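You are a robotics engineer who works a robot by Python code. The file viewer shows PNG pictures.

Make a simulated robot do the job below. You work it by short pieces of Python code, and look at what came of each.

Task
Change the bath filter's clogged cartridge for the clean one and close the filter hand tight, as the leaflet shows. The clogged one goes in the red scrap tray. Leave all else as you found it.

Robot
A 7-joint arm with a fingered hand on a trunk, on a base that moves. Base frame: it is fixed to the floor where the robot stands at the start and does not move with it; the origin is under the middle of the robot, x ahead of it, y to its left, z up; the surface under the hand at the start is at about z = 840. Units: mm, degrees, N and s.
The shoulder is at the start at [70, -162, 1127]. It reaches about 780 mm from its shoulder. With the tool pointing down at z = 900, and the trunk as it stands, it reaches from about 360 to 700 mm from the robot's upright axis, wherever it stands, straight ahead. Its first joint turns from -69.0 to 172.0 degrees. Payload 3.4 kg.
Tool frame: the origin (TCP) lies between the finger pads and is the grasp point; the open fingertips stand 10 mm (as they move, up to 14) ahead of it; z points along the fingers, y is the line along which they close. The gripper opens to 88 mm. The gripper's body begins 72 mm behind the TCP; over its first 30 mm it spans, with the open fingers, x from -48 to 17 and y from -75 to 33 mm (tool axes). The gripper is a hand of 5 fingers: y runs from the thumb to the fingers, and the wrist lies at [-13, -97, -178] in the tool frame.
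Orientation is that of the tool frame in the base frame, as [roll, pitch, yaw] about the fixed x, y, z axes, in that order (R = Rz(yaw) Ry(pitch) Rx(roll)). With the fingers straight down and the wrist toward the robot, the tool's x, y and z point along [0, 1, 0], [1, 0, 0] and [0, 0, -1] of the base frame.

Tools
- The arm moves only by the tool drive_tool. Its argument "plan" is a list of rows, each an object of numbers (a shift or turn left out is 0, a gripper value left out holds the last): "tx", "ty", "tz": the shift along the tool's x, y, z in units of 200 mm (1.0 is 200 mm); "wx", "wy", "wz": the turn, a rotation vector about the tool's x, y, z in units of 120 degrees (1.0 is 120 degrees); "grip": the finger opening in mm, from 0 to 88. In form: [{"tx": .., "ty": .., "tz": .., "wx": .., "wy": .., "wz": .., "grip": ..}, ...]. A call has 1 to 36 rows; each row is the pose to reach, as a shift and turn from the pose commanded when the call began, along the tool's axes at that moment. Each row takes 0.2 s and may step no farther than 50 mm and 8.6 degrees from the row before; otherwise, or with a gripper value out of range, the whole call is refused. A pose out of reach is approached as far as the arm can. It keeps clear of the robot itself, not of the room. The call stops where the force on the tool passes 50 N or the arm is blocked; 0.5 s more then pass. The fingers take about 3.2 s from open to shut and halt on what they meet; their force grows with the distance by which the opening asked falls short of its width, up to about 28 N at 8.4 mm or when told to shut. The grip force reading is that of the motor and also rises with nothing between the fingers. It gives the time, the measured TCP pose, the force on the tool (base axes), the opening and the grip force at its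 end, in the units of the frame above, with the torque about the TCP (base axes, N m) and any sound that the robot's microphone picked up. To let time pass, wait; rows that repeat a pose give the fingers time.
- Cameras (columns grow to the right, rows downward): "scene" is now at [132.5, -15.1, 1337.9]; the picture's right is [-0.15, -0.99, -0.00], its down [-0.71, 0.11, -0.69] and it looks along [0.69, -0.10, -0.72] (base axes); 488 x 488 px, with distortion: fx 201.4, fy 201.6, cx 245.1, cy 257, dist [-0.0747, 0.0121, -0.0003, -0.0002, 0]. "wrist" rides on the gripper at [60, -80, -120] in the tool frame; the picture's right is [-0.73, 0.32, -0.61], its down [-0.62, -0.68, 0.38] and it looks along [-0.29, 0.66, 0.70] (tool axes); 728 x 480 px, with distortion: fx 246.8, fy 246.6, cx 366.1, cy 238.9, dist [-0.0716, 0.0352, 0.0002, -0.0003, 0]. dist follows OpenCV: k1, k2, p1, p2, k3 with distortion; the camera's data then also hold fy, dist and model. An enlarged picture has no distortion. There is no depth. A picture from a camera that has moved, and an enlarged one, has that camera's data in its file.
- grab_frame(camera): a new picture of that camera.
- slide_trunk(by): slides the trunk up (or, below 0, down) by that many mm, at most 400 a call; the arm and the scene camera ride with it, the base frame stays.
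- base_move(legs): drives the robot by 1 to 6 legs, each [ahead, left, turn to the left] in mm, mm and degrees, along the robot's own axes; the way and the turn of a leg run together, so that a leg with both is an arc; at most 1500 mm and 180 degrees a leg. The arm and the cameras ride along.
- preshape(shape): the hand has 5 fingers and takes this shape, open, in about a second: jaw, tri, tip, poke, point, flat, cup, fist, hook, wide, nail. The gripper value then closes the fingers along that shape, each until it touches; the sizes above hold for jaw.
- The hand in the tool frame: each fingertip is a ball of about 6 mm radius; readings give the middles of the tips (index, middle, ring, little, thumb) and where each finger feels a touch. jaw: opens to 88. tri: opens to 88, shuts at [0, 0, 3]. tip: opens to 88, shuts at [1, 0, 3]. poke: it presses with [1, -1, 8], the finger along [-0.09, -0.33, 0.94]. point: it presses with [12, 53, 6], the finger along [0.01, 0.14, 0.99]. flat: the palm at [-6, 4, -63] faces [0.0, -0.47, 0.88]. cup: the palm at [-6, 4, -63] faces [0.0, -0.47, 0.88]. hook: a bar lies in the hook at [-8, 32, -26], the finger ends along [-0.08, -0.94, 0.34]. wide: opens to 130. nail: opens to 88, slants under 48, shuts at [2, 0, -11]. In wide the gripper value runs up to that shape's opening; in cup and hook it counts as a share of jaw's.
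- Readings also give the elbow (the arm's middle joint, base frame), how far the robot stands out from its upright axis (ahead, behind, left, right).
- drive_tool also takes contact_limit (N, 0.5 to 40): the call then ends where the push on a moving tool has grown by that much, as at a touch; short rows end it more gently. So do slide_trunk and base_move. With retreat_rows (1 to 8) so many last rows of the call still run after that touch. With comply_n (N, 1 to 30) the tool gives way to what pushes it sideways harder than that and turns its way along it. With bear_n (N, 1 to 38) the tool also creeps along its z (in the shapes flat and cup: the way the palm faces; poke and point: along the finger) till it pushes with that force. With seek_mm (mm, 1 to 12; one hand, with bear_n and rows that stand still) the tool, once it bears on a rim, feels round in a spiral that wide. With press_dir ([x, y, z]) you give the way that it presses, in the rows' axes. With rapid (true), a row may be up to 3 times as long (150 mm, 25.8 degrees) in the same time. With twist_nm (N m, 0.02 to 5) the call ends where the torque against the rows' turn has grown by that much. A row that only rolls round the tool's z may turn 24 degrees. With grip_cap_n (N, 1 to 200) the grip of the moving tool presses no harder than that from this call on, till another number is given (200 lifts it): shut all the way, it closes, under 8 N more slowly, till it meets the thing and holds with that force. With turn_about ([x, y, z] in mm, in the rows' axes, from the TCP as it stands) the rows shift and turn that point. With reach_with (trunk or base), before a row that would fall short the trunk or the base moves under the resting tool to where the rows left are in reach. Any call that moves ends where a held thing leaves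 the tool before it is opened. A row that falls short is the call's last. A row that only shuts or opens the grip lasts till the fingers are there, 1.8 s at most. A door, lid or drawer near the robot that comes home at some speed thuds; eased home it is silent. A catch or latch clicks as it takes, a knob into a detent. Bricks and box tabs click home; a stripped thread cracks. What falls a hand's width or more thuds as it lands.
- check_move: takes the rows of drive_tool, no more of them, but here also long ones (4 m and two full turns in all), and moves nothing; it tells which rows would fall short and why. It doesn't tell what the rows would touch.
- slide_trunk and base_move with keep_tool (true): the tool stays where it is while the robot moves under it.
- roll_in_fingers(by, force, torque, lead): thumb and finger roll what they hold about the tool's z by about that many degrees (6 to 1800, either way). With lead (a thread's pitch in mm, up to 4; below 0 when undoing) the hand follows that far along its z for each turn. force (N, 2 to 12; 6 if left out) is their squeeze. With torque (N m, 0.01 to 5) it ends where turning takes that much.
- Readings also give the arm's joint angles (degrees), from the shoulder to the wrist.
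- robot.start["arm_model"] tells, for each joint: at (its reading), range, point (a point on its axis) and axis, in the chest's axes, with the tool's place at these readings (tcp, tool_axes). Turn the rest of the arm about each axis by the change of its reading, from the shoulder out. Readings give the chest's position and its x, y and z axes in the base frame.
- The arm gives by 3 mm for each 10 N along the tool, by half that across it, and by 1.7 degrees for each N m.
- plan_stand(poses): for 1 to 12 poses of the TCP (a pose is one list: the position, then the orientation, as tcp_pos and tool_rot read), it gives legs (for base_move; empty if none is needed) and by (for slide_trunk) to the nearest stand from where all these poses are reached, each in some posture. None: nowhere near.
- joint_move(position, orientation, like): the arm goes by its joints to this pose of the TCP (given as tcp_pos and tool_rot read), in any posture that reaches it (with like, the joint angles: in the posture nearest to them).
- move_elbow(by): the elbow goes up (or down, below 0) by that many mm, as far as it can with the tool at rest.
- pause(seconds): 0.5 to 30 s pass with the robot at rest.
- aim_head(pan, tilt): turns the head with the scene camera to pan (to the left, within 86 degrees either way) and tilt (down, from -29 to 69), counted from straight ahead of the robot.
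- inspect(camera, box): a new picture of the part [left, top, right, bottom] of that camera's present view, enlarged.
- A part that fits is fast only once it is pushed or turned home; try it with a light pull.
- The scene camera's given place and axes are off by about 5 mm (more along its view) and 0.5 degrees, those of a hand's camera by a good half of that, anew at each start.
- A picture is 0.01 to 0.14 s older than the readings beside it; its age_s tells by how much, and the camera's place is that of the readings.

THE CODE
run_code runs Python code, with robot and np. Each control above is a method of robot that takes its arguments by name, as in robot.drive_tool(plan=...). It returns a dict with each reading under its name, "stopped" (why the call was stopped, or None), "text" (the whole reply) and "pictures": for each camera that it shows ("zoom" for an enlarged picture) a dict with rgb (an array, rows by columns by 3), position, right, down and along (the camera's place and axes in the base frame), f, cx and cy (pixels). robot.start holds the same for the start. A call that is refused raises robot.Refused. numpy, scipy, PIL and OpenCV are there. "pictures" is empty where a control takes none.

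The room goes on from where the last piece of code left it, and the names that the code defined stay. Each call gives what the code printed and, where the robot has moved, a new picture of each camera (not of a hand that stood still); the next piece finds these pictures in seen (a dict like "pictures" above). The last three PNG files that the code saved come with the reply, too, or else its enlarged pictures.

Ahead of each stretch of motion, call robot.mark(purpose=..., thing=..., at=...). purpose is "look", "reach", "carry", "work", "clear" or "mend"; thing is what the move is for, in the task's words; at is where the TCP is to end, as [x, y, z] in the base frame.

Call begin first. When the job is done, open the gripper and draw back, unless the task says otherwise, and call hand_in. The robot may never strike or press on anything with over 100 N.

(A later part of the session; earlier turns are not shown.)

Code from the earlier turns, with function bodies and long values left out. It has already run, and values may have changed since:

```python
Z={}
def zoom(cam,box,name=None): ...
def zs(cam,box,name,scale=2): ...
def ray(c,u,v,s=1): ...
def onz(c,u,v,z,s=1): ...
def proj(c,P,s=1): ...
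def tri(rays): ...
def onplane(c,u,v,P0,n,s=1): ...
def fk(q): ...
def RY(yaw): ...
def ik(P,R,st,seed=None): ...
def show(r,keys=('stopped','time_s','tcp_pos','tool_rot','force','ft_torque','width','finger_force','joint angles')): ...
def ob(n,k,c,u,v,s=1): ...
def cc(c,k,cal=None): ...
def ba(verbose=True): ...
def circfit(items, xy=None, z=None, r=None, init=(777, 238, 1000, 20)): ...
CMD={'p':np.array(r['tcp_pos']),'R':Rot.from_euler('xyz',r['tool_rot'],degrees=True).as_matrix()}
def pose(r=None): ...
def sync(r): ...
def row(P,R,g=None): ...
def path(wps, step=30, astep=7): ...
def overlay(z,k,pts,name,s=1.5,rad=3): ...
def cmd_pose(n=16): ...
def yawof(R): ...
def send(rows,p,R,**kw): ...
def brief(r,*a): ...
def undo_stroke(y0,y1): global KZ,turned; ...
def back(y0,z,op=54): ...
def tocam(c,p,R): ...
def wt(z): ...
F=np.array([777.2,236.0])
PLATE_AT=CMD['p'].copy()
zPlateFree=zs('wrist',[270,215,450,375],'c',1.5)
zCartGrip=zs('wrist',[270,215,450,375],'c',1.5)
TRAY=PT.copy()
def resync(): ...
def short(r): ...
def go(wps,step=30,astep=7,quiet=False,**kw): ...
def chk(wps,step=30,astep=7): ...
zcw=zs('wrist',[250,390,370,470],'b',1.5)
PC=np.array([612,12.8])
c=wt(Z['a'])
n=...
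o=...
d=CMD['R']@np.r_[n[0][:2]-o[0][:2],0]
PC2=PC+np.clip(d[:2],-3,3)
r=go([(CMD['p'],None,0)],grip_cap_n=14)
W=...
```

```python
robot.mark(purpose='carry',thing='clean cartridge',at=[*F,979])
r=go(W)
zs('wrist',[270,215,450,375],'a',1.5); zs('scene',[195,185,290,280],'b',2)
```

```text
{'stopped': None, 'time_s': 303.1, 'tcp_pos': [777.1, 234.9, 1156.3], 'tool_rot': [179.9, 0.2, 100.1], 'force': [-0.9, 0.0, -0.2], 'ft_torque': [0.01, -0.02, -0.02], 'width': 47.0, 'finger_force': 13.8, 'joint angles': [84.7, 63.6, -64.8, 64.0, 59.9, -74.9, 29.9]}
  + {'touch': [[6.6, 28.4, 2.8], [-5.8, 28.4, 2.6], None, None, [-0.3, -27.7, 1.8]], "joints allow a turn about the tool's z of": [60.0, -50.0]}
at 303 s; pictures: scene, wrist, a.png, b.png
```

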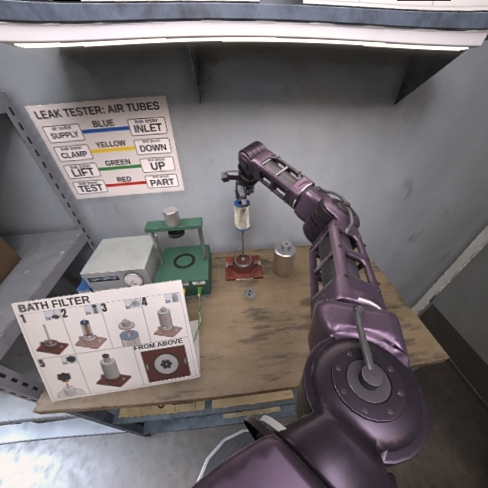

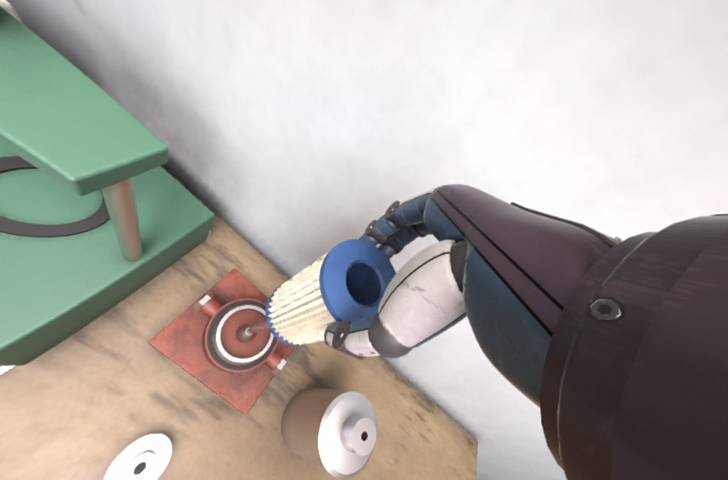

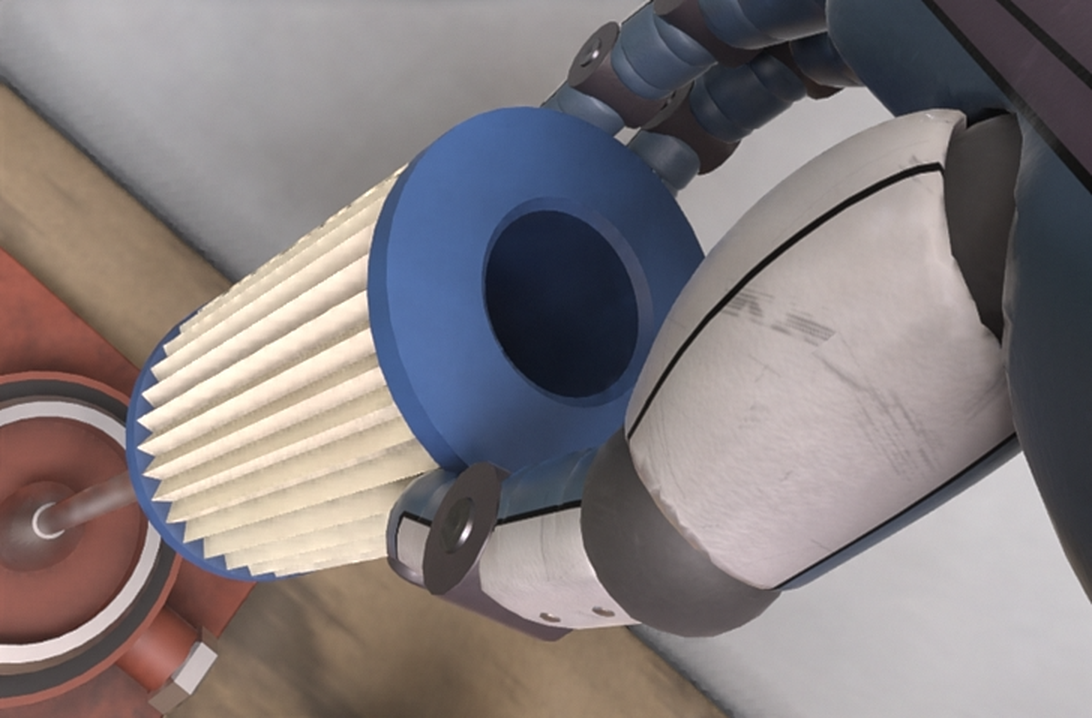

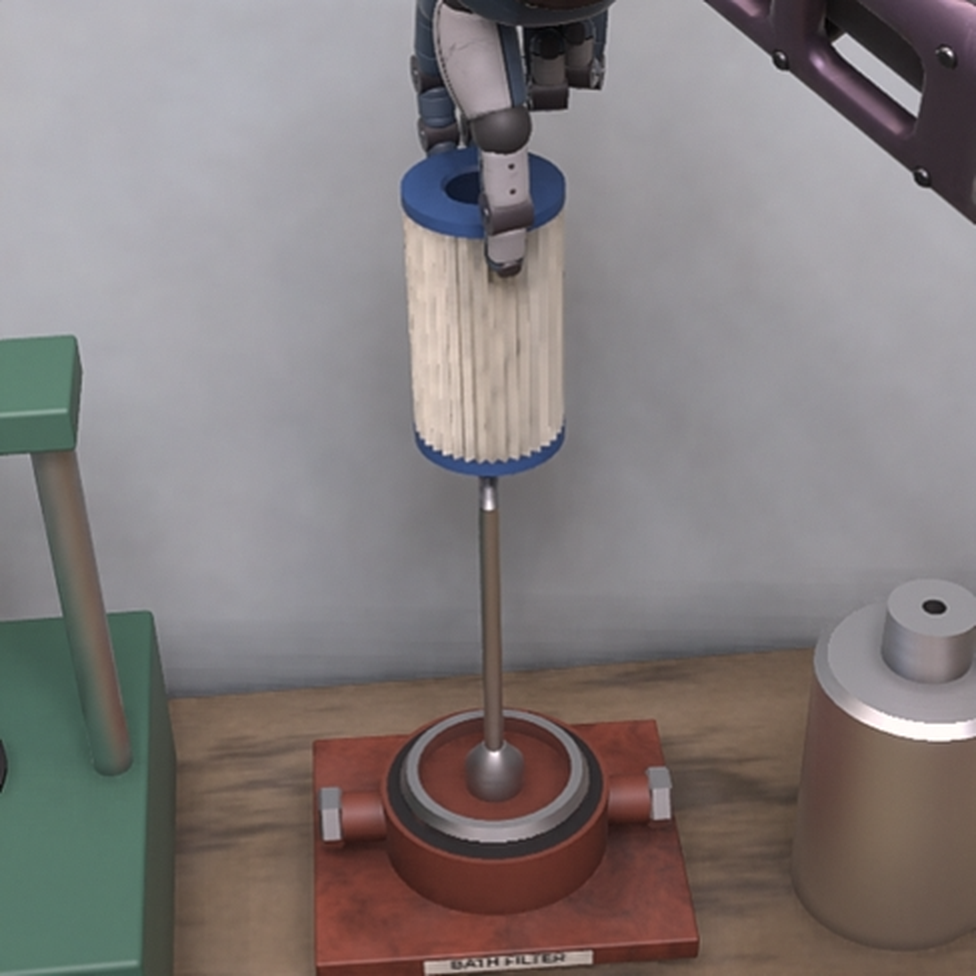

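```python
r=go([([*F,1130],100,0,7)],contact_limit=4)
if not r['stopped']:
    r=go([([*F,1012],100,0,20)])
    r=go([([*F,973],100,0,4)],contact_limit=6); print(CMD['p'])
zs('wrist',[270,215,450,375],'a',1.5); zs('scene',[210,218,276,284],'b',2)
```

```text
{'stopped': None, 'time_s': 304.5, 'tcp_pos': [777.6, 236.1, 1128.8], 'tool_rot': [-180.0, 0.2, 100.0], 'force': [0.3, 0.6, -0.2], 'ft_torque': [-0.01, 0.0, 0.0], 'width': 47.3, 'finger_force': 13.7, 'joint angles': [82.9, 64.8, -68.8, 65.4, 61.3, -70.4, 32.7]}
  + {'touch': [[6.2, 27.4, 3.0], [-5.7, 26.9, 2.6], None, None, [0.1, -28.1, 3.3]], "joints allow a turn about the tool's z of": [60.0, -50.0]}
{'stopped': None, 'time_s': 306.1, 'tcp_pos': [777.1, 237.9, 1012.7], 'tool_rot': [-180.0, 0.2, 100.0], 'force': [-0.6, 0.0, -1.0], 'ft_torque': [0.03, -0.02, 0.0], 'width': 47.6, 'finger_force': 13.8, 'joint angles': [67.9, 63.7, -70.0, 63.8, 58.9, -55.0, 38.8]}
  + {'touch': [[5.9, 28.0, 2.7], [-6.7, 28.5, 3.8], None, None, [-1.5, -26.9, 2.4]], "joints allow a turn about the tool's z of": [70.0, -50.0]}
{'stopped': "stopped in row 10: the force on the tool changed by as much as was asked; the commanded pose now lies on the row's line, as far along as the tool got", 'time_s': 308.8, 'tcp_pos': [775.8, 235.8, 979.0], 'tool_rot': [-180.0, 0.1, 100.0], 'force': [0.5, 0.8, 1.9], 'ft_torque': [0.0, 0.01, 0.02], 'width': 48.1, 'finger_force': 14.5, 'joint angles': [66.2, 62.6, -73.9, 61.0, 59.7, -49.4, 40.2]}
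  + {'touch': [[7.2, 28.5, 3.0], [-6.2, 27.0, 2.9], None, None, [0.3, -26.7, 3.0]], "joints allow a turn about the tool's z of": [70.0, -40.0], 'stopped in row 10': "the force on the tool changed by as much as was asked; the commanded pose now lies on the row's line, as far along as the tool got"}
[777.26 236.29 979.17]
at 309 s; pictures: scene, wrist, a.png, b.png
```

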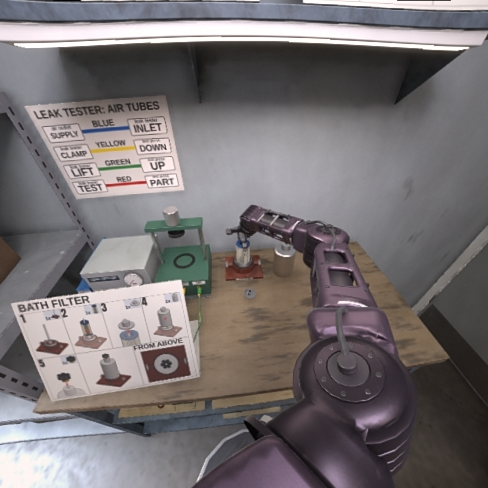

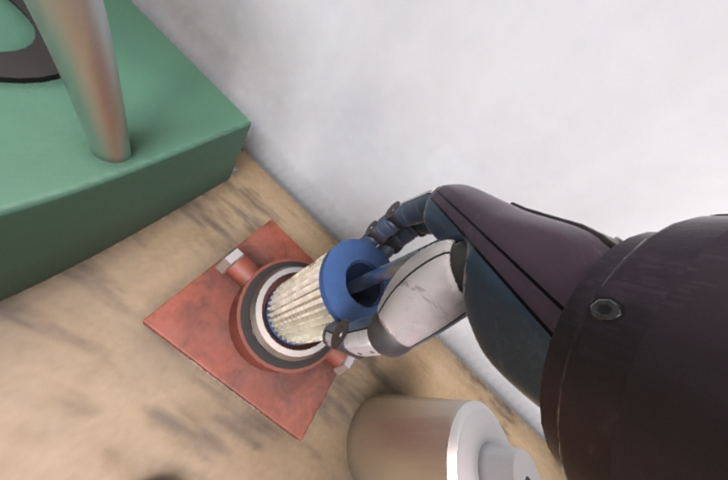

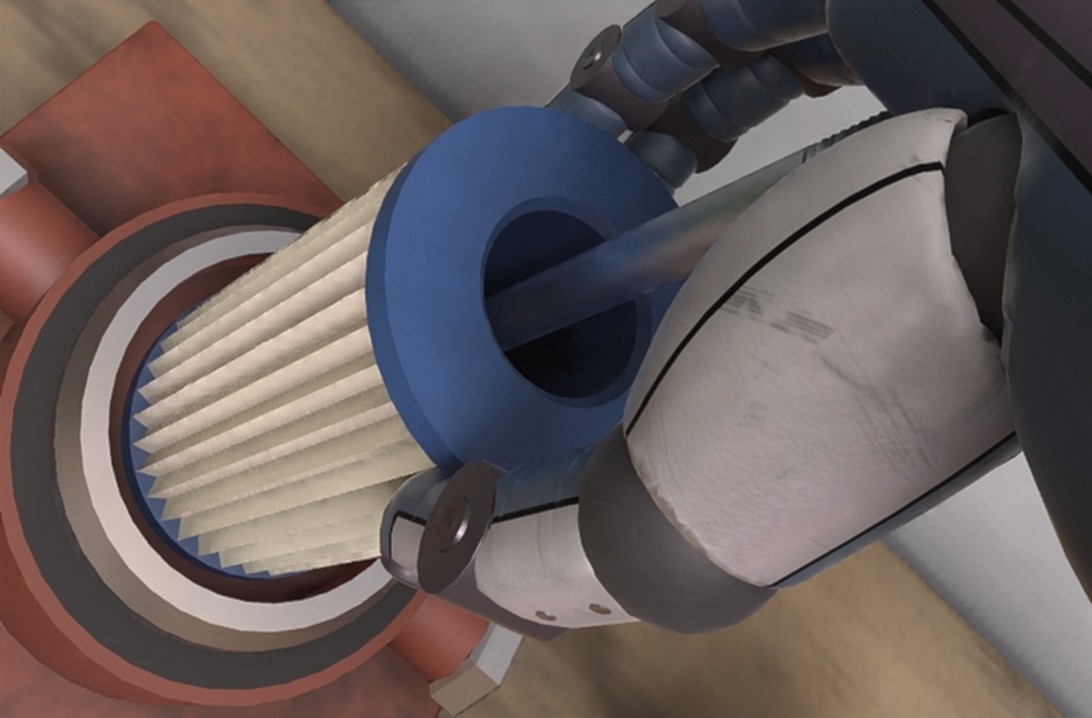

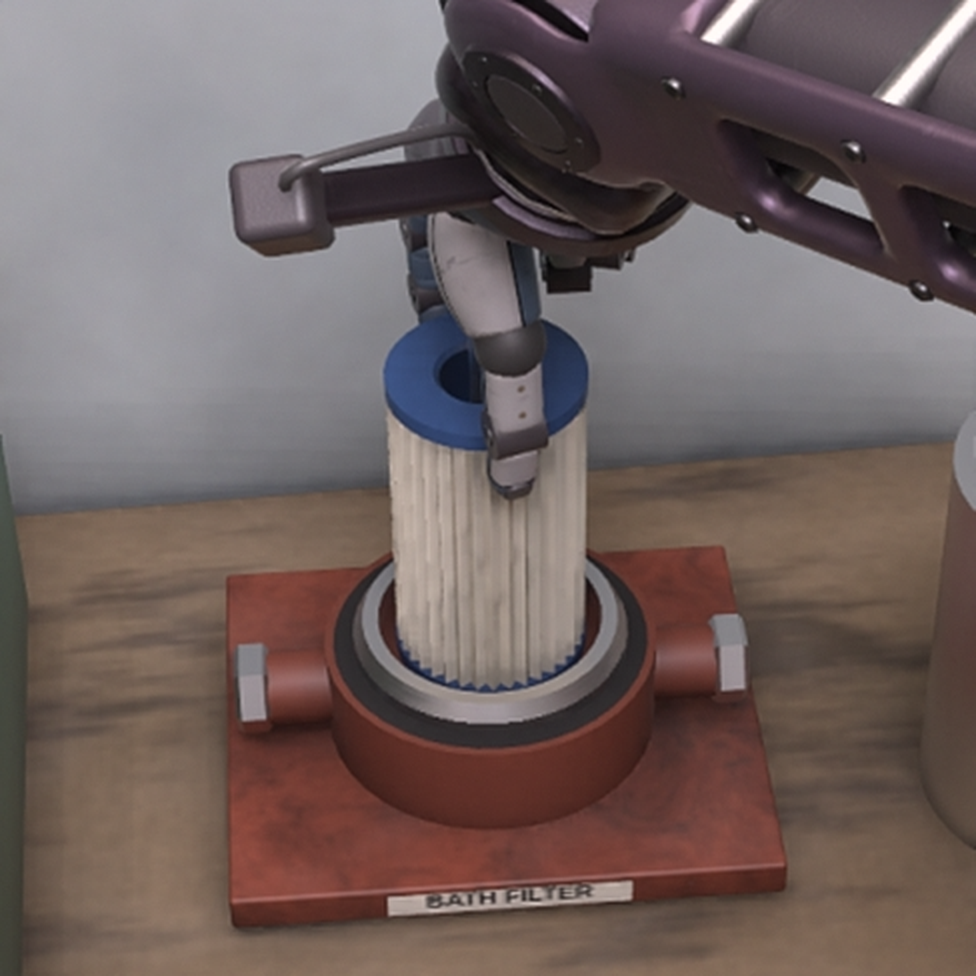

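```python
robot.mark(purpose='clear',thing='clean cartridge',at=[*F,1072])
r=go([(CMD['p'],None,68)],quiet=True)
robot.mark(purpose='reach',thing='pressure plate of the bath filter',at=PLATE_AT.tolist())
P=PLATE_AT[:2]
r=go([([*F,1000],100,68,11),([*F,1070],100,68,24),([735,231,1078],100,50,30),([675,222,1045],100,40,35),([637,216,965],100,36,40),([*P,900],100,36,33),([*P,880],100,36,10)])
zs('wrist',[270,215,450,375],'a',1.5); zs('scene',[210,218,276,284],'b',2)
```

```text
{'stopped': None, 'time_s': 314.6, 'tcp_pos': [630.7, 214.1, 880.6], 'tool_rot': [-180.0, 0.2, 100.0], 'force': [-0.1, -0.6, -0.1], 'ft_torque': [0.03, -0.02, 0.02], 'width': 35.2, 'finger_force': 0.1, 'joint angles': [49.9, 76.0, -84.5, 98.6, 29.1, -47.3, 87.0]}
  + {"joints allow a turn about the tool's z of": [120.0, -30.0]}
at 315 s; pictures: scene, wrist, a.png, b.png
```

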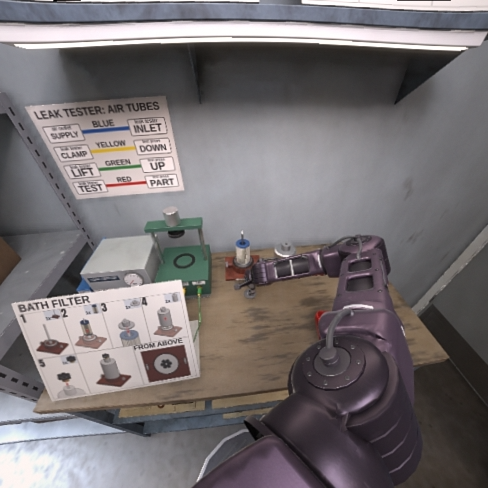

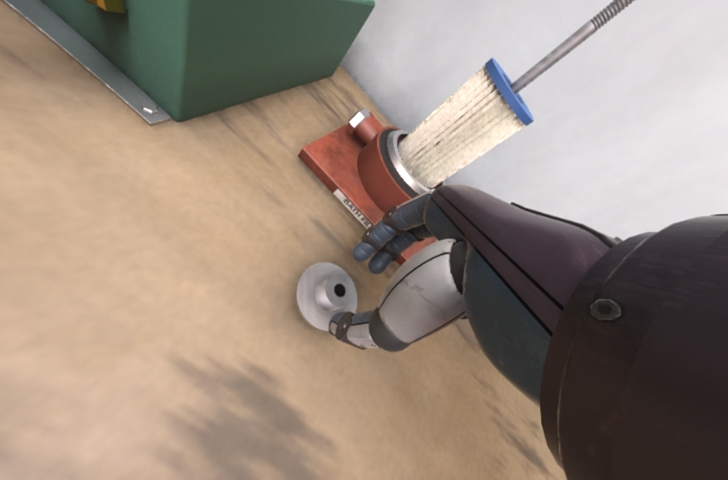

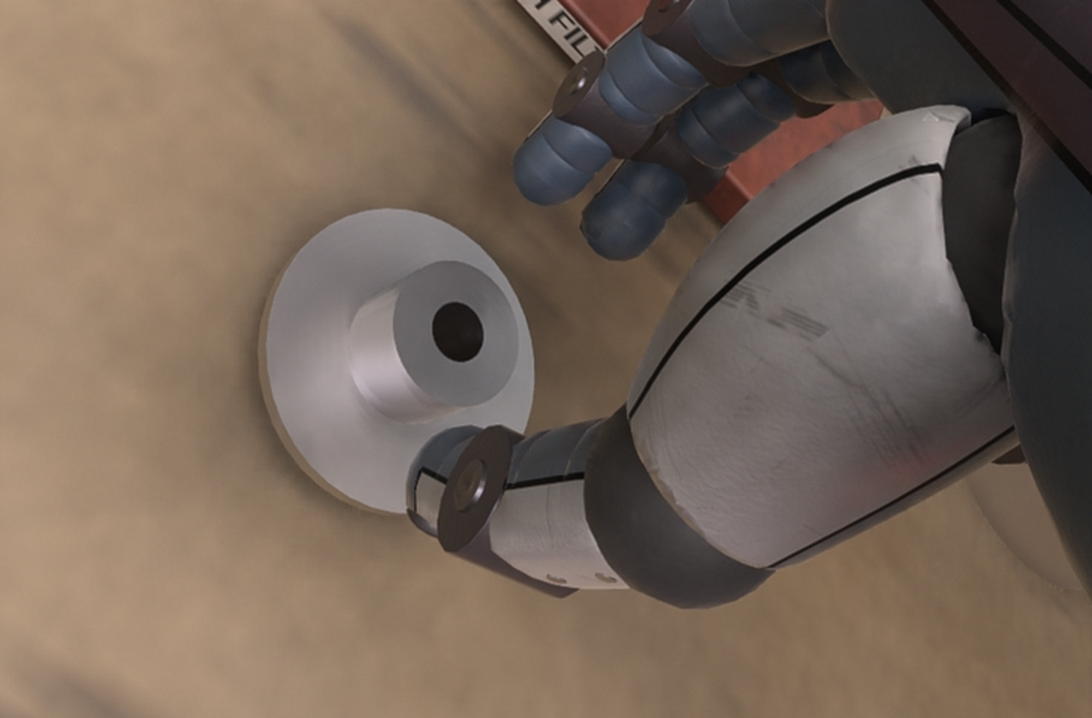

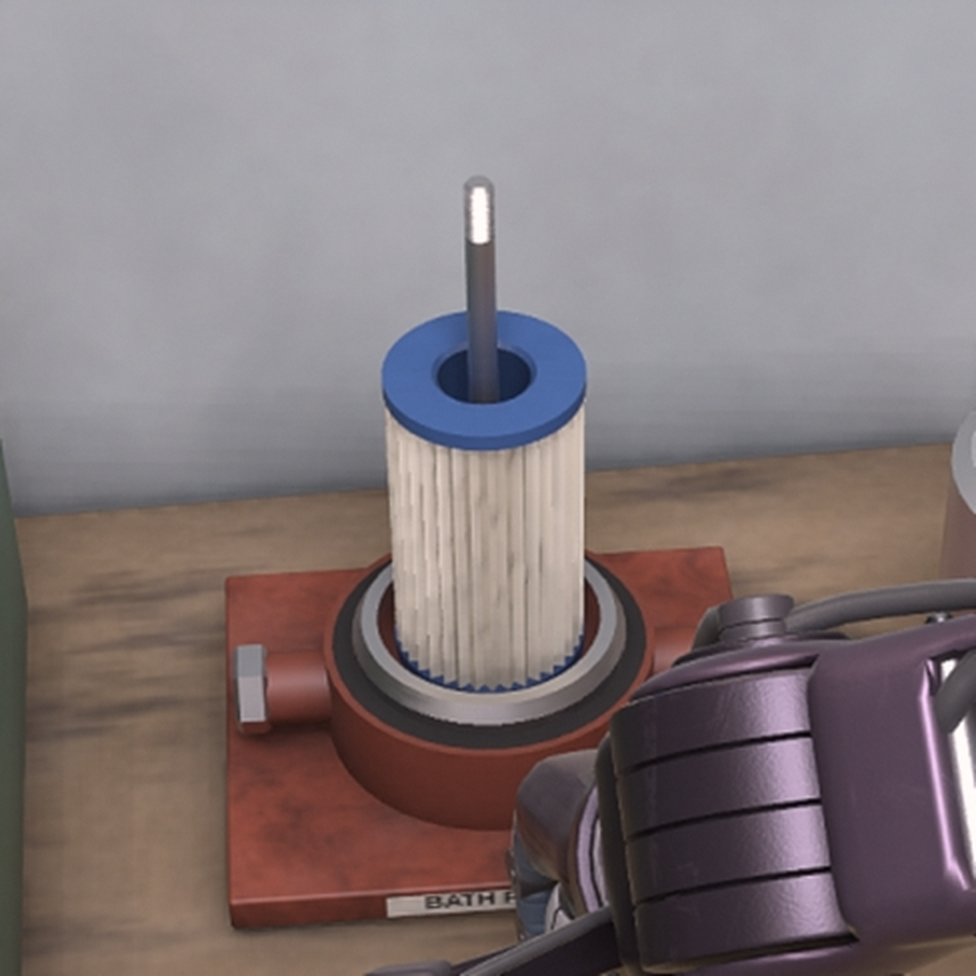

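```python
print(onz(wt(Z['a']),458,331,16,1.5),onz(wt(zPlateFree),547,300,-3,1.5))
r=go([([*P,860.5],100,34,7)],quiet=True)
r=go([(CMD['p'],None,0)],grip_cap_n=8); print(r['fingertips'])
zs('wrist',[270,215,450,375],'c',1.5)
assert 10<r['width']<19
robot.mark(purpose='carry',thing='pressure plate of the bath filter',at=[*F,1001])
r=go([([*P,880],100,0,10),([635,216,960],100,0,30),([665,221,1040],100,0,30),([720,229,1082],100,0,25),([765,235,1085],100,0,16),([*F,1080],100,0,8),([*F,1074],100,0,6)])
zs('wrist',[270,215,450,375],'a',1.5); zs('scene',[210,200,276,266],'b',2)
```

```text
[ 3.82 -2.37 16.  ] [ 1.59 -1.14 -3.  ]
{'stopped': None, 'time_s': 317.5, 'tcp_pos': [628.9, 214.3, 861.1], 'tool_rot': [-180.0, 0.2, 100.0], 'force': [-0.4, 0.0, -0.1], 'ft_torque': [0.01, -0.02, 0.02], 'width': 15.9, 'finger_force': 5.9, 'joint angles': [47.6, 73.8, -84.8, 95.5, 26.4, -45.3, 89.2]}
  + {'mean force': [0.08, 0.15, -0.06], 'touch': [[6.7, 9.6, 2.7], [-3.4, 7.2, 2.6], None, None, [0.5, -11.4, 2.1]], "joints allow a turn about the tool's z of": [120.0, -30.0]}
[[8.0, 12.9, 2.6], [-6.0, 8.1, 2.6], [-20.5, -6.2, -49.6], [-30.1, -7.1, -56.4], [-0.1, -15.8, 2.7]]
{'stopped': None, 'time_s': 321.7, 'tcp_pos': [778.3, 236.3, 1073.8], 'tool_rot': [-180.0, 0.2, 100.0], 'force': [-0.2, 0.5, -0.2], 'ft_torque': [-0.01, -0.02, 0.01], 'width': 12.6, 'finger_force': 8.6, 'joint angles': [76.4, 65.4, -70.7, 66.0, 61.0, -62.9, 36.1]}
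  + {'touch': [[6.8, 9.4, 3.1], [-4.2, 5.1, 2.5], None, None, [0.3, -10.4, 1.7]], "joints allow a turn about the tool's z of": [70.0, -50.0]}
at 322 s; pictures: scene, wrist, c.png, a.png, b.png
```

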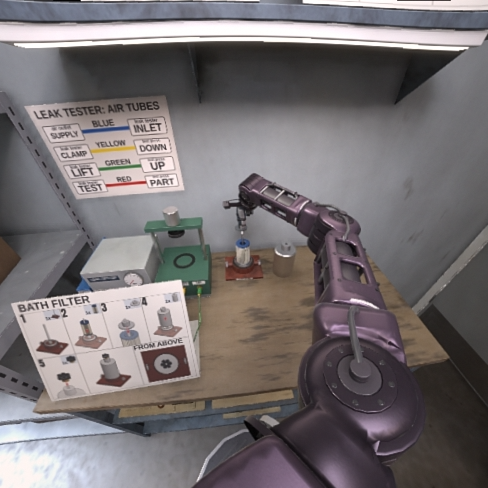

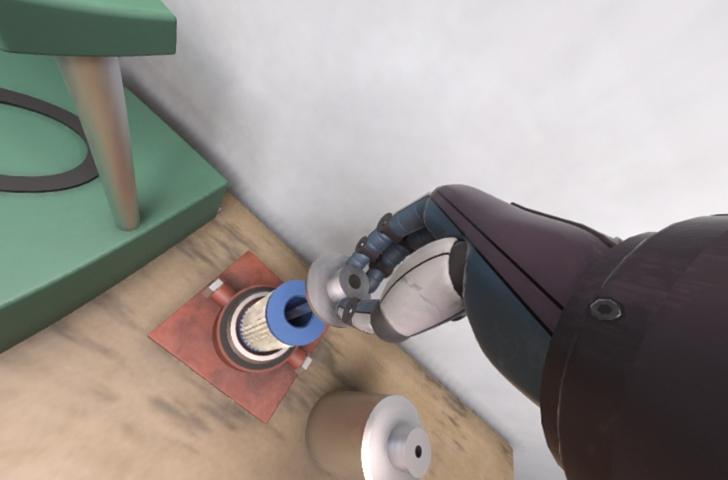

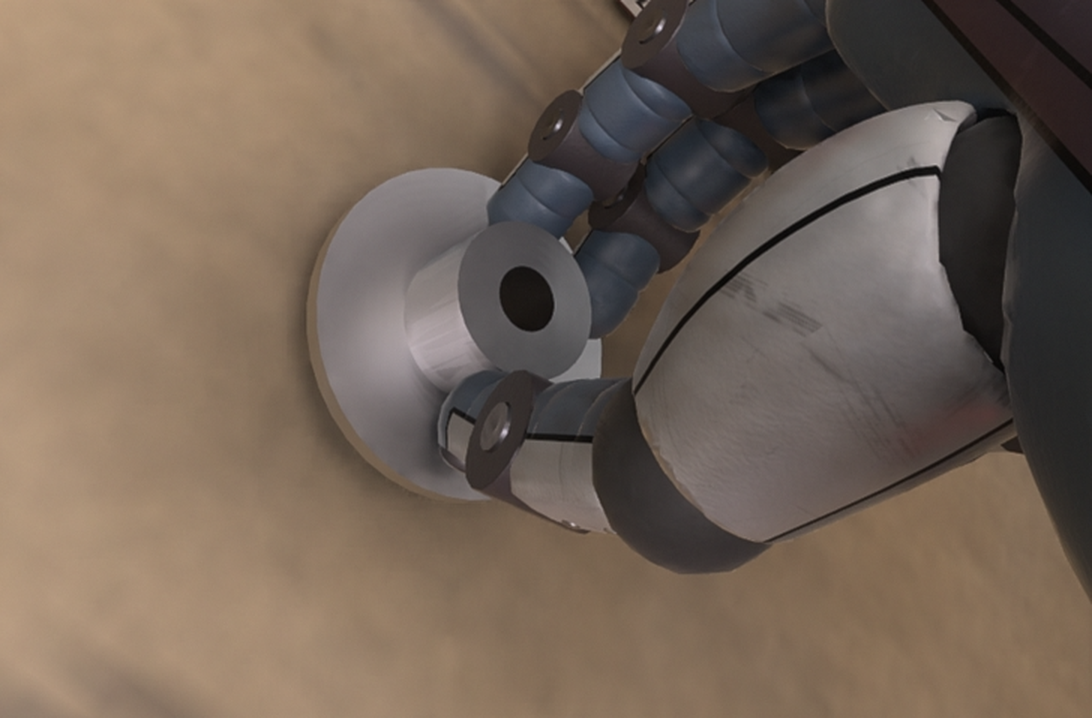

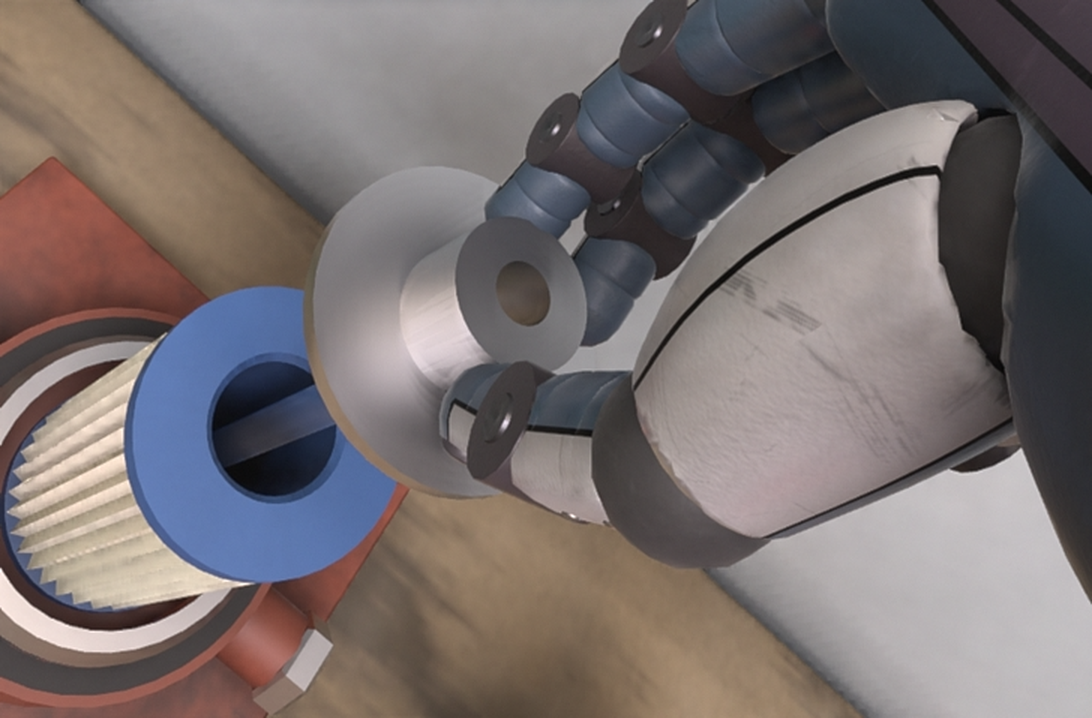

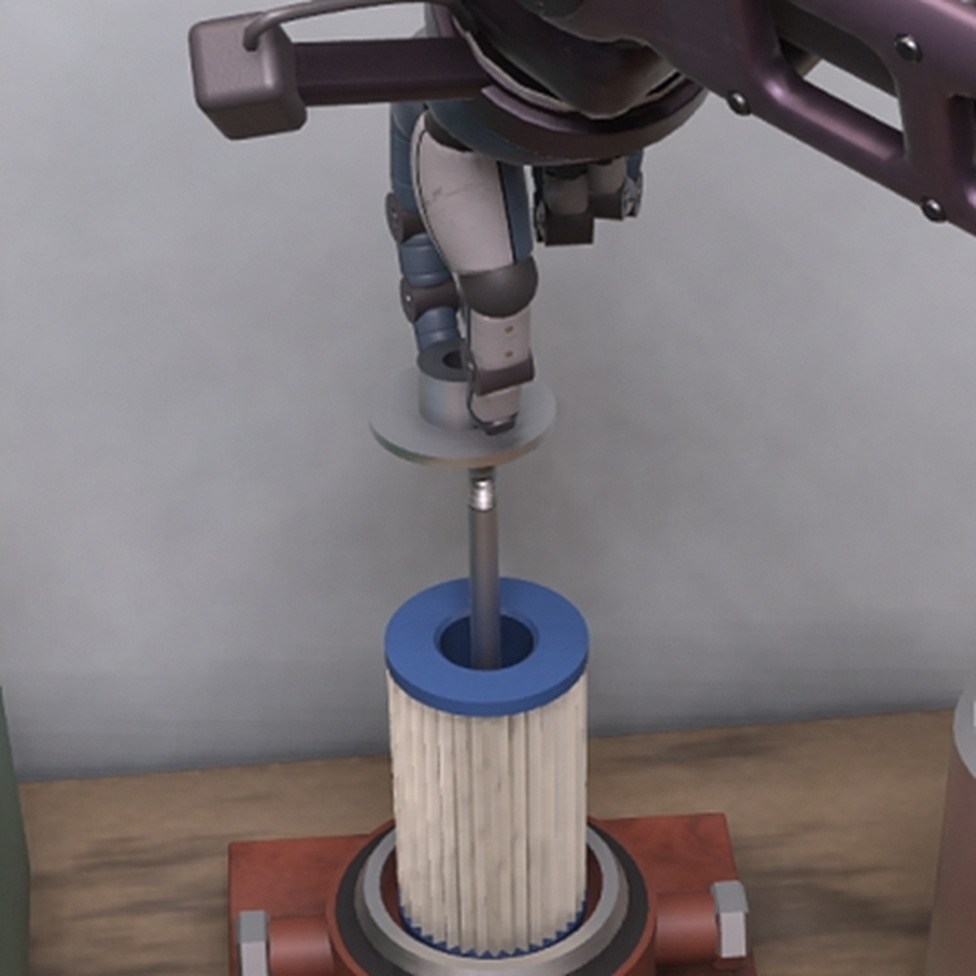

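```python
from scipy.ndimage import map_coordinates, gaussian_filter
def edges(c,P,w=4,thr=2.0):
    # P: ordered 3D points of a curve; returns refined pixels and a mask
    im=gaussian_filter(c['rgb'].astype(float),(0.8,0.8,0)); uv=proj(c,P); t=np.gradient(uv,axis=0); n=np.c_[-t[:,1],t[:,0]]; n/=np.linalg.norm(n,axis=1)[:,None]
    s=np.arange(-w,w+.01,.1); Q=uv[:,None]+s[None,:,None]*n[:,None]
    V=np.stack([map_coordinates(im[...,k],[Q[...,1],Q[...,0]],order=3,mode='nearest') for k in range(3)],-1)
    G=np.linalg.norm(np.gradient(V,.1,axis=1),axis=-1); i=G.argmax(1)
    ok=(G.max(1)>thr)&(i>1)&(i<len(s)-2)&(uv[:,0]>3)&(uv[:,1]>3)&(uv[:,0]<im.shape[1]-4)&(uv[:,1]<im.shape[0]-4)
    return Q[np.arange(len(uv)),i],ok
def circ(x,a): return np.c_[x[0]+x[3]*np.cos(a),x[1]+x[3]*np.sin(a),np.full(len(a),x[2])]
def refine(c,pts,s,r=None,z=None,init=(0,0,0,20),span=12,draw=None):
    x,_=circfit([(c,pts,s)],r=r,z=z,init=init)
    an=[np.arctan2(*(onz(c,u,v,x[2],s)[:2]-x[:2])[::-1]) for u,v in pts]
    for w in (3,2):
        E=[]
        for a in an:
            e,ok=edges(c,circ(x,a+np.radians(np.linspace(-span,span,9))),w); E+=list(e[ok])
        x,res=circfit([(c,E,1)],r=r,z=z,init=x); E=[e for e,q in zip(E,res) if abs(q)<max(2*np.std(res),0.1)]
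        x,res=circfit([(c,E,1)],r=r,z=z,init=x)
    return x,round(float(np.std(res)),2),len(E)
def rodoff(c,xy,zs_,r=4):
    # sideways offset of an upright rod from xy, as that camera sees it
    d=np.array(xy)-c['position'][:2]; d/=np.linalg.norm(d); n=np.array([-d[1],d[0]]); out=[]
    for sg in (1,-1):
        P=np.array([[*(xy+sg*r*n),z] for z in zs_]); e,ok=edges(c,P,7)
        out.append(np.median([(onplane(c,u,v,[*xy,0],np.r_[d,0])[:2]-xy)@n for u,v in e[ok]]))
    return n,np.mean(out),out[0]-out[1]
zw,zsn=Z['a'],Z['b']
cw,cs=cc(zw,'w'),cc(zsn,'s')
ptsP=[(313,305),(345,207),(425,166),(470,174),(338,400),(395,468),(460,495)]
ptsC=[(134,430),(175,328),(260,287),(165,520),(260,583),(350,550),(385,505)]
pw=refine(cw,ptsP,1.5,r=24,init=(777,240,1063,24)); kw_=refine(cw,ptsC,1.5,r=28,init=(777,236,986,28)); print('wrist plate',pw,'cart',kw_)
hw=refine(cw,[(496,285),(515,261),(545,280),(550,305),(530,326),(503,310)],1.5,z=pw[0][2]+14,init=(777,240,1077,4.5),span=25); print('hole',hw)
ps=refine(cs,[(371,415),(400,447),(463,461),(525,446),(556,410),(390,380)],2,z=pw[0][2],init=(777,240,1063,24)); ks=refine(cs,[(385,642),(420,592),(550,592),(589,640),(550,690),(487,703),(420,688)],2,z=986,init=(777,236,986,28)); print('scene plate',ps,'cart',ks)
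print(rodoff(cw,kw_[0][:2],np.linspace(975,1000,12)),rodoff(cs,ks[0][:2],np.linspace(1008,1028,12)))
```

```text
wrist plate (array([ 775.38,  240.6 , 1062.37,   24.  ]), 0.14, 59) cart (array([777.3 , 235.8 , 987.27,  28.  ]), 0.04, 55)
hole (array([ 775.97,  240.55, 1076.37,    4.54]), 0.04, 54)
scene plate (array([ 775.36,  240.57, 1062.37,   23.56]), 0.42, 41) cart (array([776.65, 235.73, 986.  ,  28.02]), 0.07, 59)
(array([0.45, 0.89]), np.float64(0.3444625445605656), np.float64(8.081869085685645)) (array([0.03, 1.  ]), np.float64(0.24399415711219286), np.float64(7.653389362582902))
at 322 s; pictures: none, as the robot has not moved
```

```python
G=F+[1.8,-4.5]
robot.mark(purpose='carry',thing='pressure plate of the bath filter',at=[*G,1001])
r=go([([*G,1072],100,0,3),([*G,1046],100,0,2.5)],contact_limit=2.5); print(CMD['p'])
zs('wrist',[270,215,450,375],'a',1.5); zs('scene',[210,200,276,266],'b',2)
```

```text
{'stopped': "stopped in row 6: the force on the tool changed by as much as was asked; the commanded pose now lies on the row's line, as far along as the tool got", 'time_s': 323.5, 'tcp_pos': [778.4, 230.4, 1066.1], 'tool_rot': [179.9, 0.2, 100.0], 'force': [1.9, 0.7, 1.0], 'ft_torque': [0.01, -0.04, 0.0], 'width': 12.7, 'finger_force': 8.5, 'joint angles': [75.2, 66.1, -70.6, 66.1, 61.2, -61.6, 35.9]}
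  + {'touch': [[6.8, 10.1, 3.1], [-3.8, 5.0, 3.7], None, None, [1.1, -10.3, 2.1]], "joints allow a turn about the tool's z of": [70.0, -50.0], 'stopped in row 6': "the force on the tool changed by as much as was asked; the commanded pose now lies on the row's line, as far along as the tool got"}
[ 779.39  230.89 1067.53]
at 323 s; pictures: scene, wrist, a.png, b.png
```

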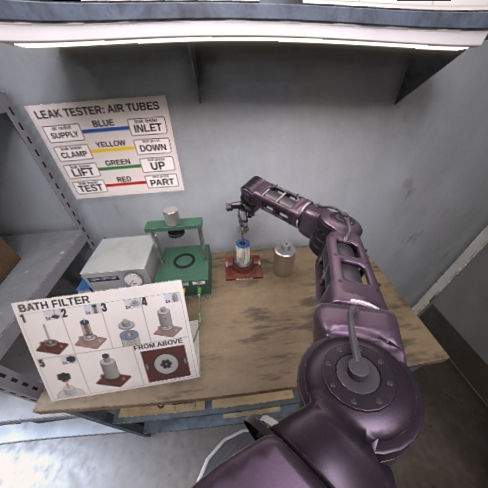

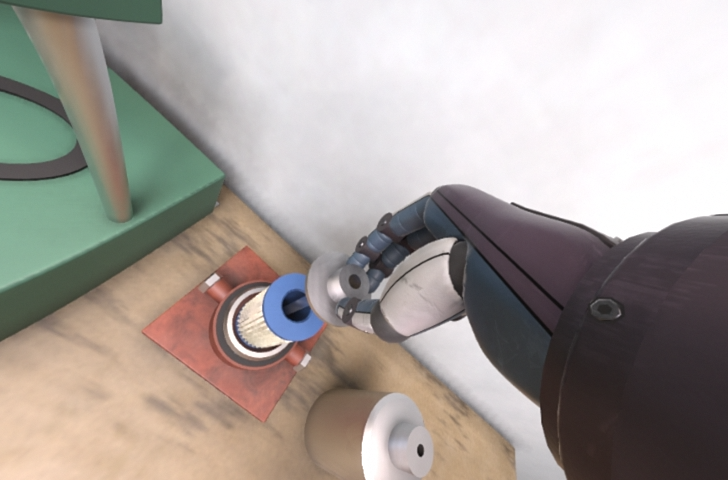

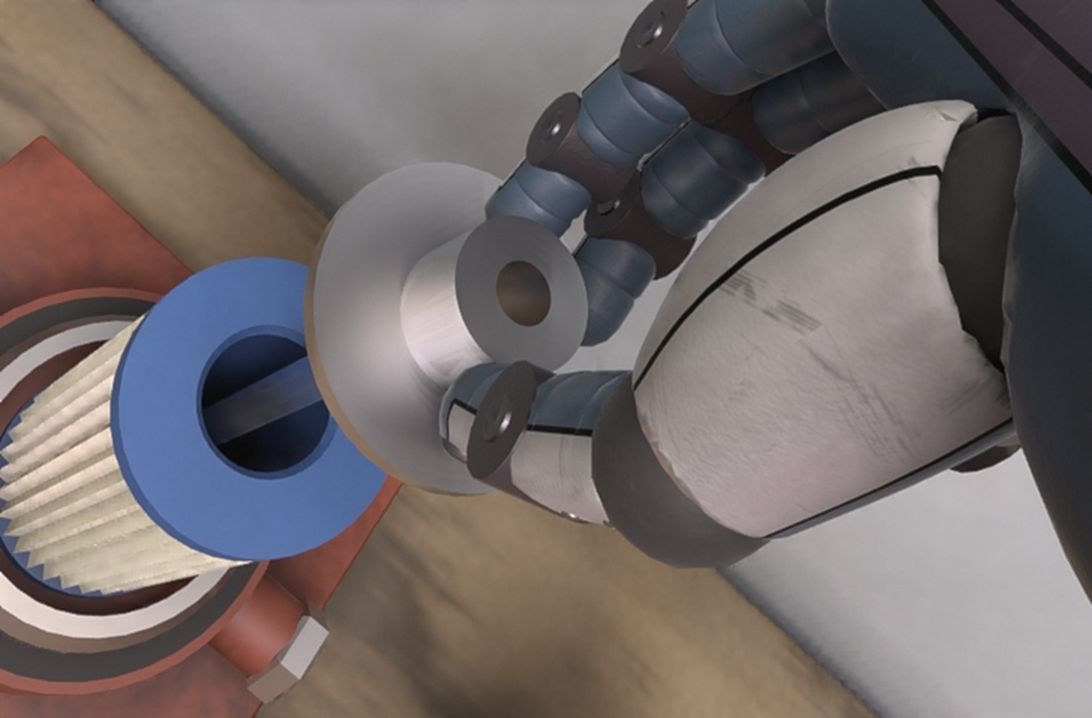

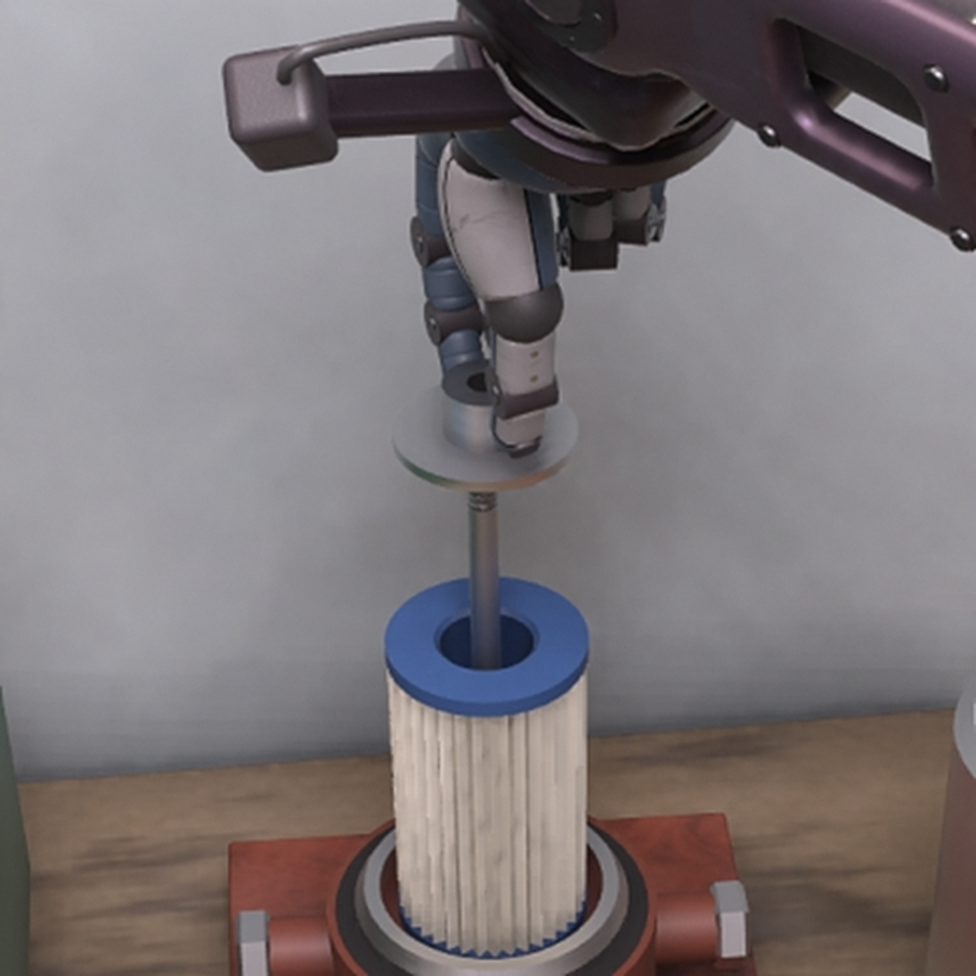

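```python
zw,zsn=Z['a'],Z['b']
cw,cs=cc(zw,'w'),cc(zsn,'s')
ptsP=[(314,302),(347,204),(427,162),(470,170),(338,396),(395,464),(460,491)]
ptsC=[(120,405),(163,298),(255,257),(150,495),(250,559),(345,527),(380,485)]
pw=refine(cw,ptsP,1.5,r=24,init=(777,240,1056,24)); kw_=refine(cw,ptsC,1.5,r=28,init=(777,236,986,28)); print('wrist plate',pw,'cart',kw_)
hw=refine(cw,[(497,285),(516,260),(546,280),(551,305),(531,326),(504,310)],1.5,z=pw[0][2]+14,init=(777,240,1070,4.5),span=25); print('hole',hw)
ps=refine(cs,[(393,438),(422,470),(485,484),(548,469),(578,433)],2,z=pw[0][2],init=(777,240,1056,24)); ks=refine(cs,[(385,642),(420,592),(550,592),(589,640),(550,690),(487,703),(420,688)],2,z=986,init=(777,236,986,28)); print('scene plate',ps,'cart',ks)
print(rodoff(cw,kw_[0][:2],np.linspace(975,1000,12)),rodoff(cs,ks[0][:2],np.linspace(1008,1022,12)))
```

```text
wrist plate (array([ 773.83,  234.95, 1057.17,   24.  ]), 0.04, 56) cart (array([775.99, 235.57, 987.59,  28.  ]), 0.04, 52)
hole (array([ 773.7 ,  234.93, 1071.17,    4.52]), 0.01, 54)
scene plate (array([ 772.92,  234.95, 1057.17,   24.02]), 0.14, 41) cart (array([776.62, 235.59, 986.  ,  28.04]), 0.08, 60)
(array([0.4 , 0.92]), np.float64(0.31911091766346966), np.float64(8.121762159153958)) (array([0.03, 1.  ]), np.float64(0.2102769181953743), np.float64(7.573006345667848))
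at 323 s; pictures: none, as the robot has not moved
```

```python
G=CMD['p'][:2]+[1.6,0.9]
r=go([([*G,1067],None,0,1.2),([*G,1046],None,0,2)],contact_limit=3); print(CMD['p'])
zs('wrist',[270,215,450,375],'a',1.5); zs('scene',[210,200,276,266],'b',2)
```

```text
{'stopped': None, 'time_s': 326.4, 'tcp_pos': [780.1, 233.0, 1047.3], 'tool_rot': [179.9, 0.2, 100.0], 'force': [0.6, -1.1, 0.2], 'ft_torque': [0.02, -0.01, 0.02], 'width': 13.2, 'finger_force': 7.7, 'joint angles': [72.8, 65.1, -70.7, 64.6, 60.8, -58.9, 36.5]}
  + {'touch': [[6.4, 9.6, 3.1], [-2.7, 5.0, 3.5], None, None, [1.7, -11.0, 2.5]], "joints allow a turn about the tool's z of": [70.0, -50.0]}
[ 780.99  231.79 1046.  ]
at 326 s; pictures: scene, wrist, a.png, b.png
```

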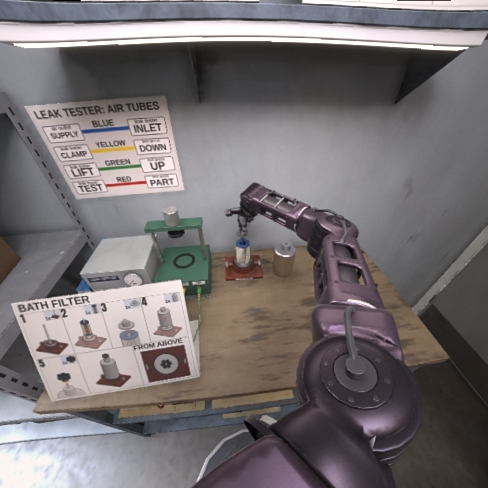

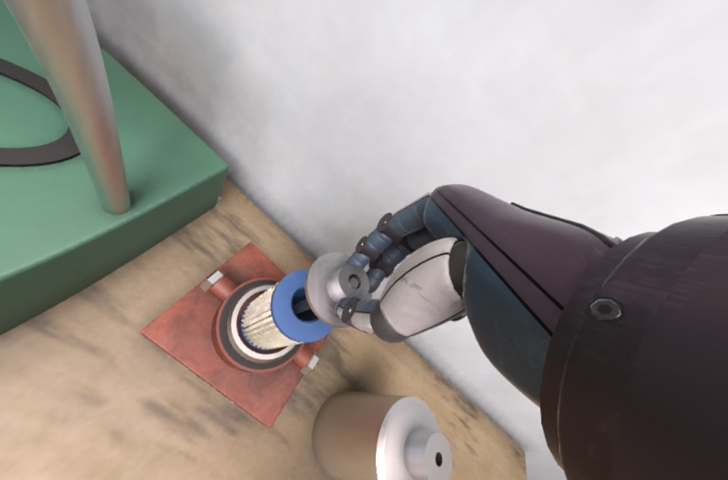

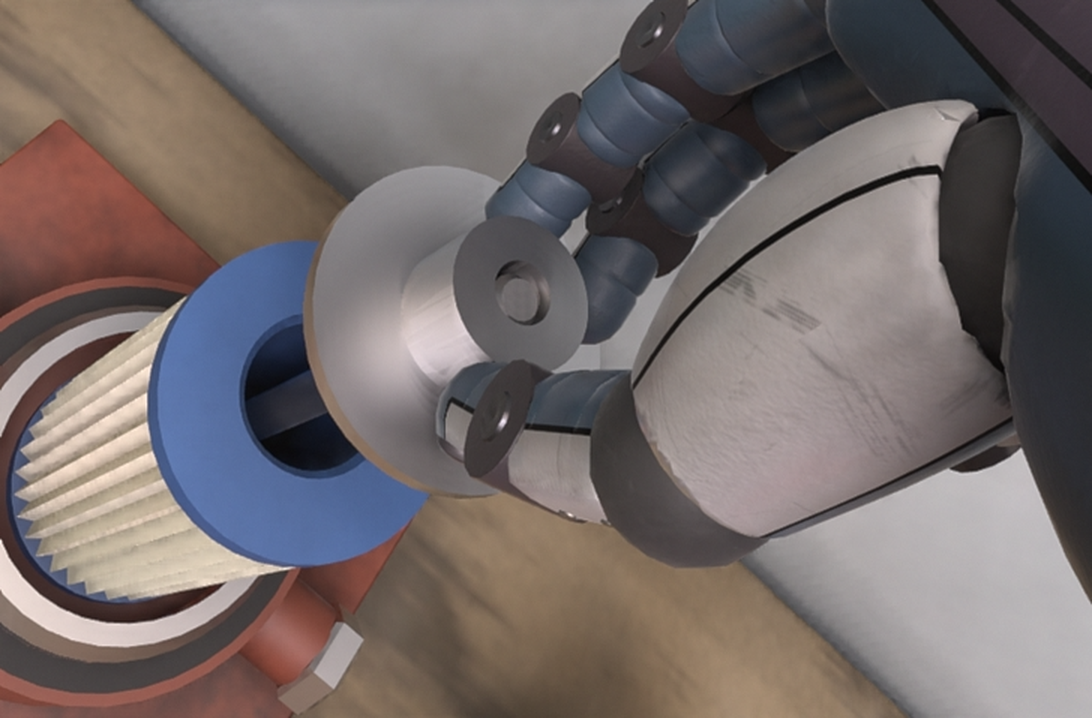

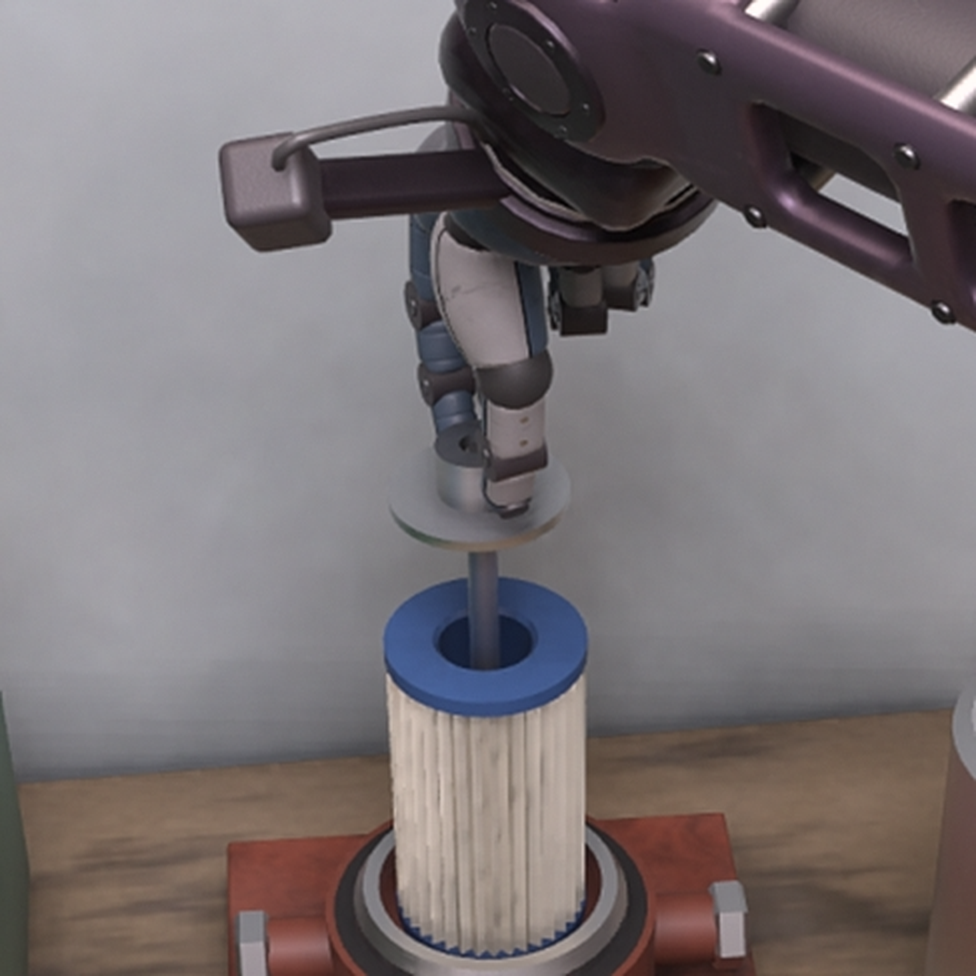

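```python
G=G+[0,-0.4]
r=go([([*G,1012],None,0,5),([*G,996],None,0,2.7)],contact_limit=4); print(CMD['p'])
zs('wrist',[270,215,450,375],'a',1.5); zs('scene',[210,218,276,284],'b',2)
```

```text
{'stopped': "stopped in row 13: the force on the tool changed by as much as was asked; the commanded pose now lies on the row's line, as far along as the tool got", 'time_s': 329.9, 'tcp_pos': [781.0, 231.0, 1000.0], 'tool_rot': [179.9, 0.2, 100.0], 'force': [-2.2, 0.0, 0.4], 'ft_torque': [0.02, -0.02, -0.02], 'width': 13.1, 'finger_force': 8.4, 'joint angles': [67.1, 63.3, -70.9, 61.1, 60.2, -52.3, 37.4]}
  + {'touch': [[7.2, 10.5, 3.0], [-3.0, 4.0, 2.7], None, None, [1.2, -11.2, 2.2]], "joints allow a turn about the tool's z of": [60.0, -40.0], 'stopped in row 13': "the force on the tool changed by as much as was asked; the commanded pose now lies on the row's line, as far along as the tool got"}
[780.77 231.24 999.06]
at 330 s; pictures: scene, wrist, a.png, b.png
```

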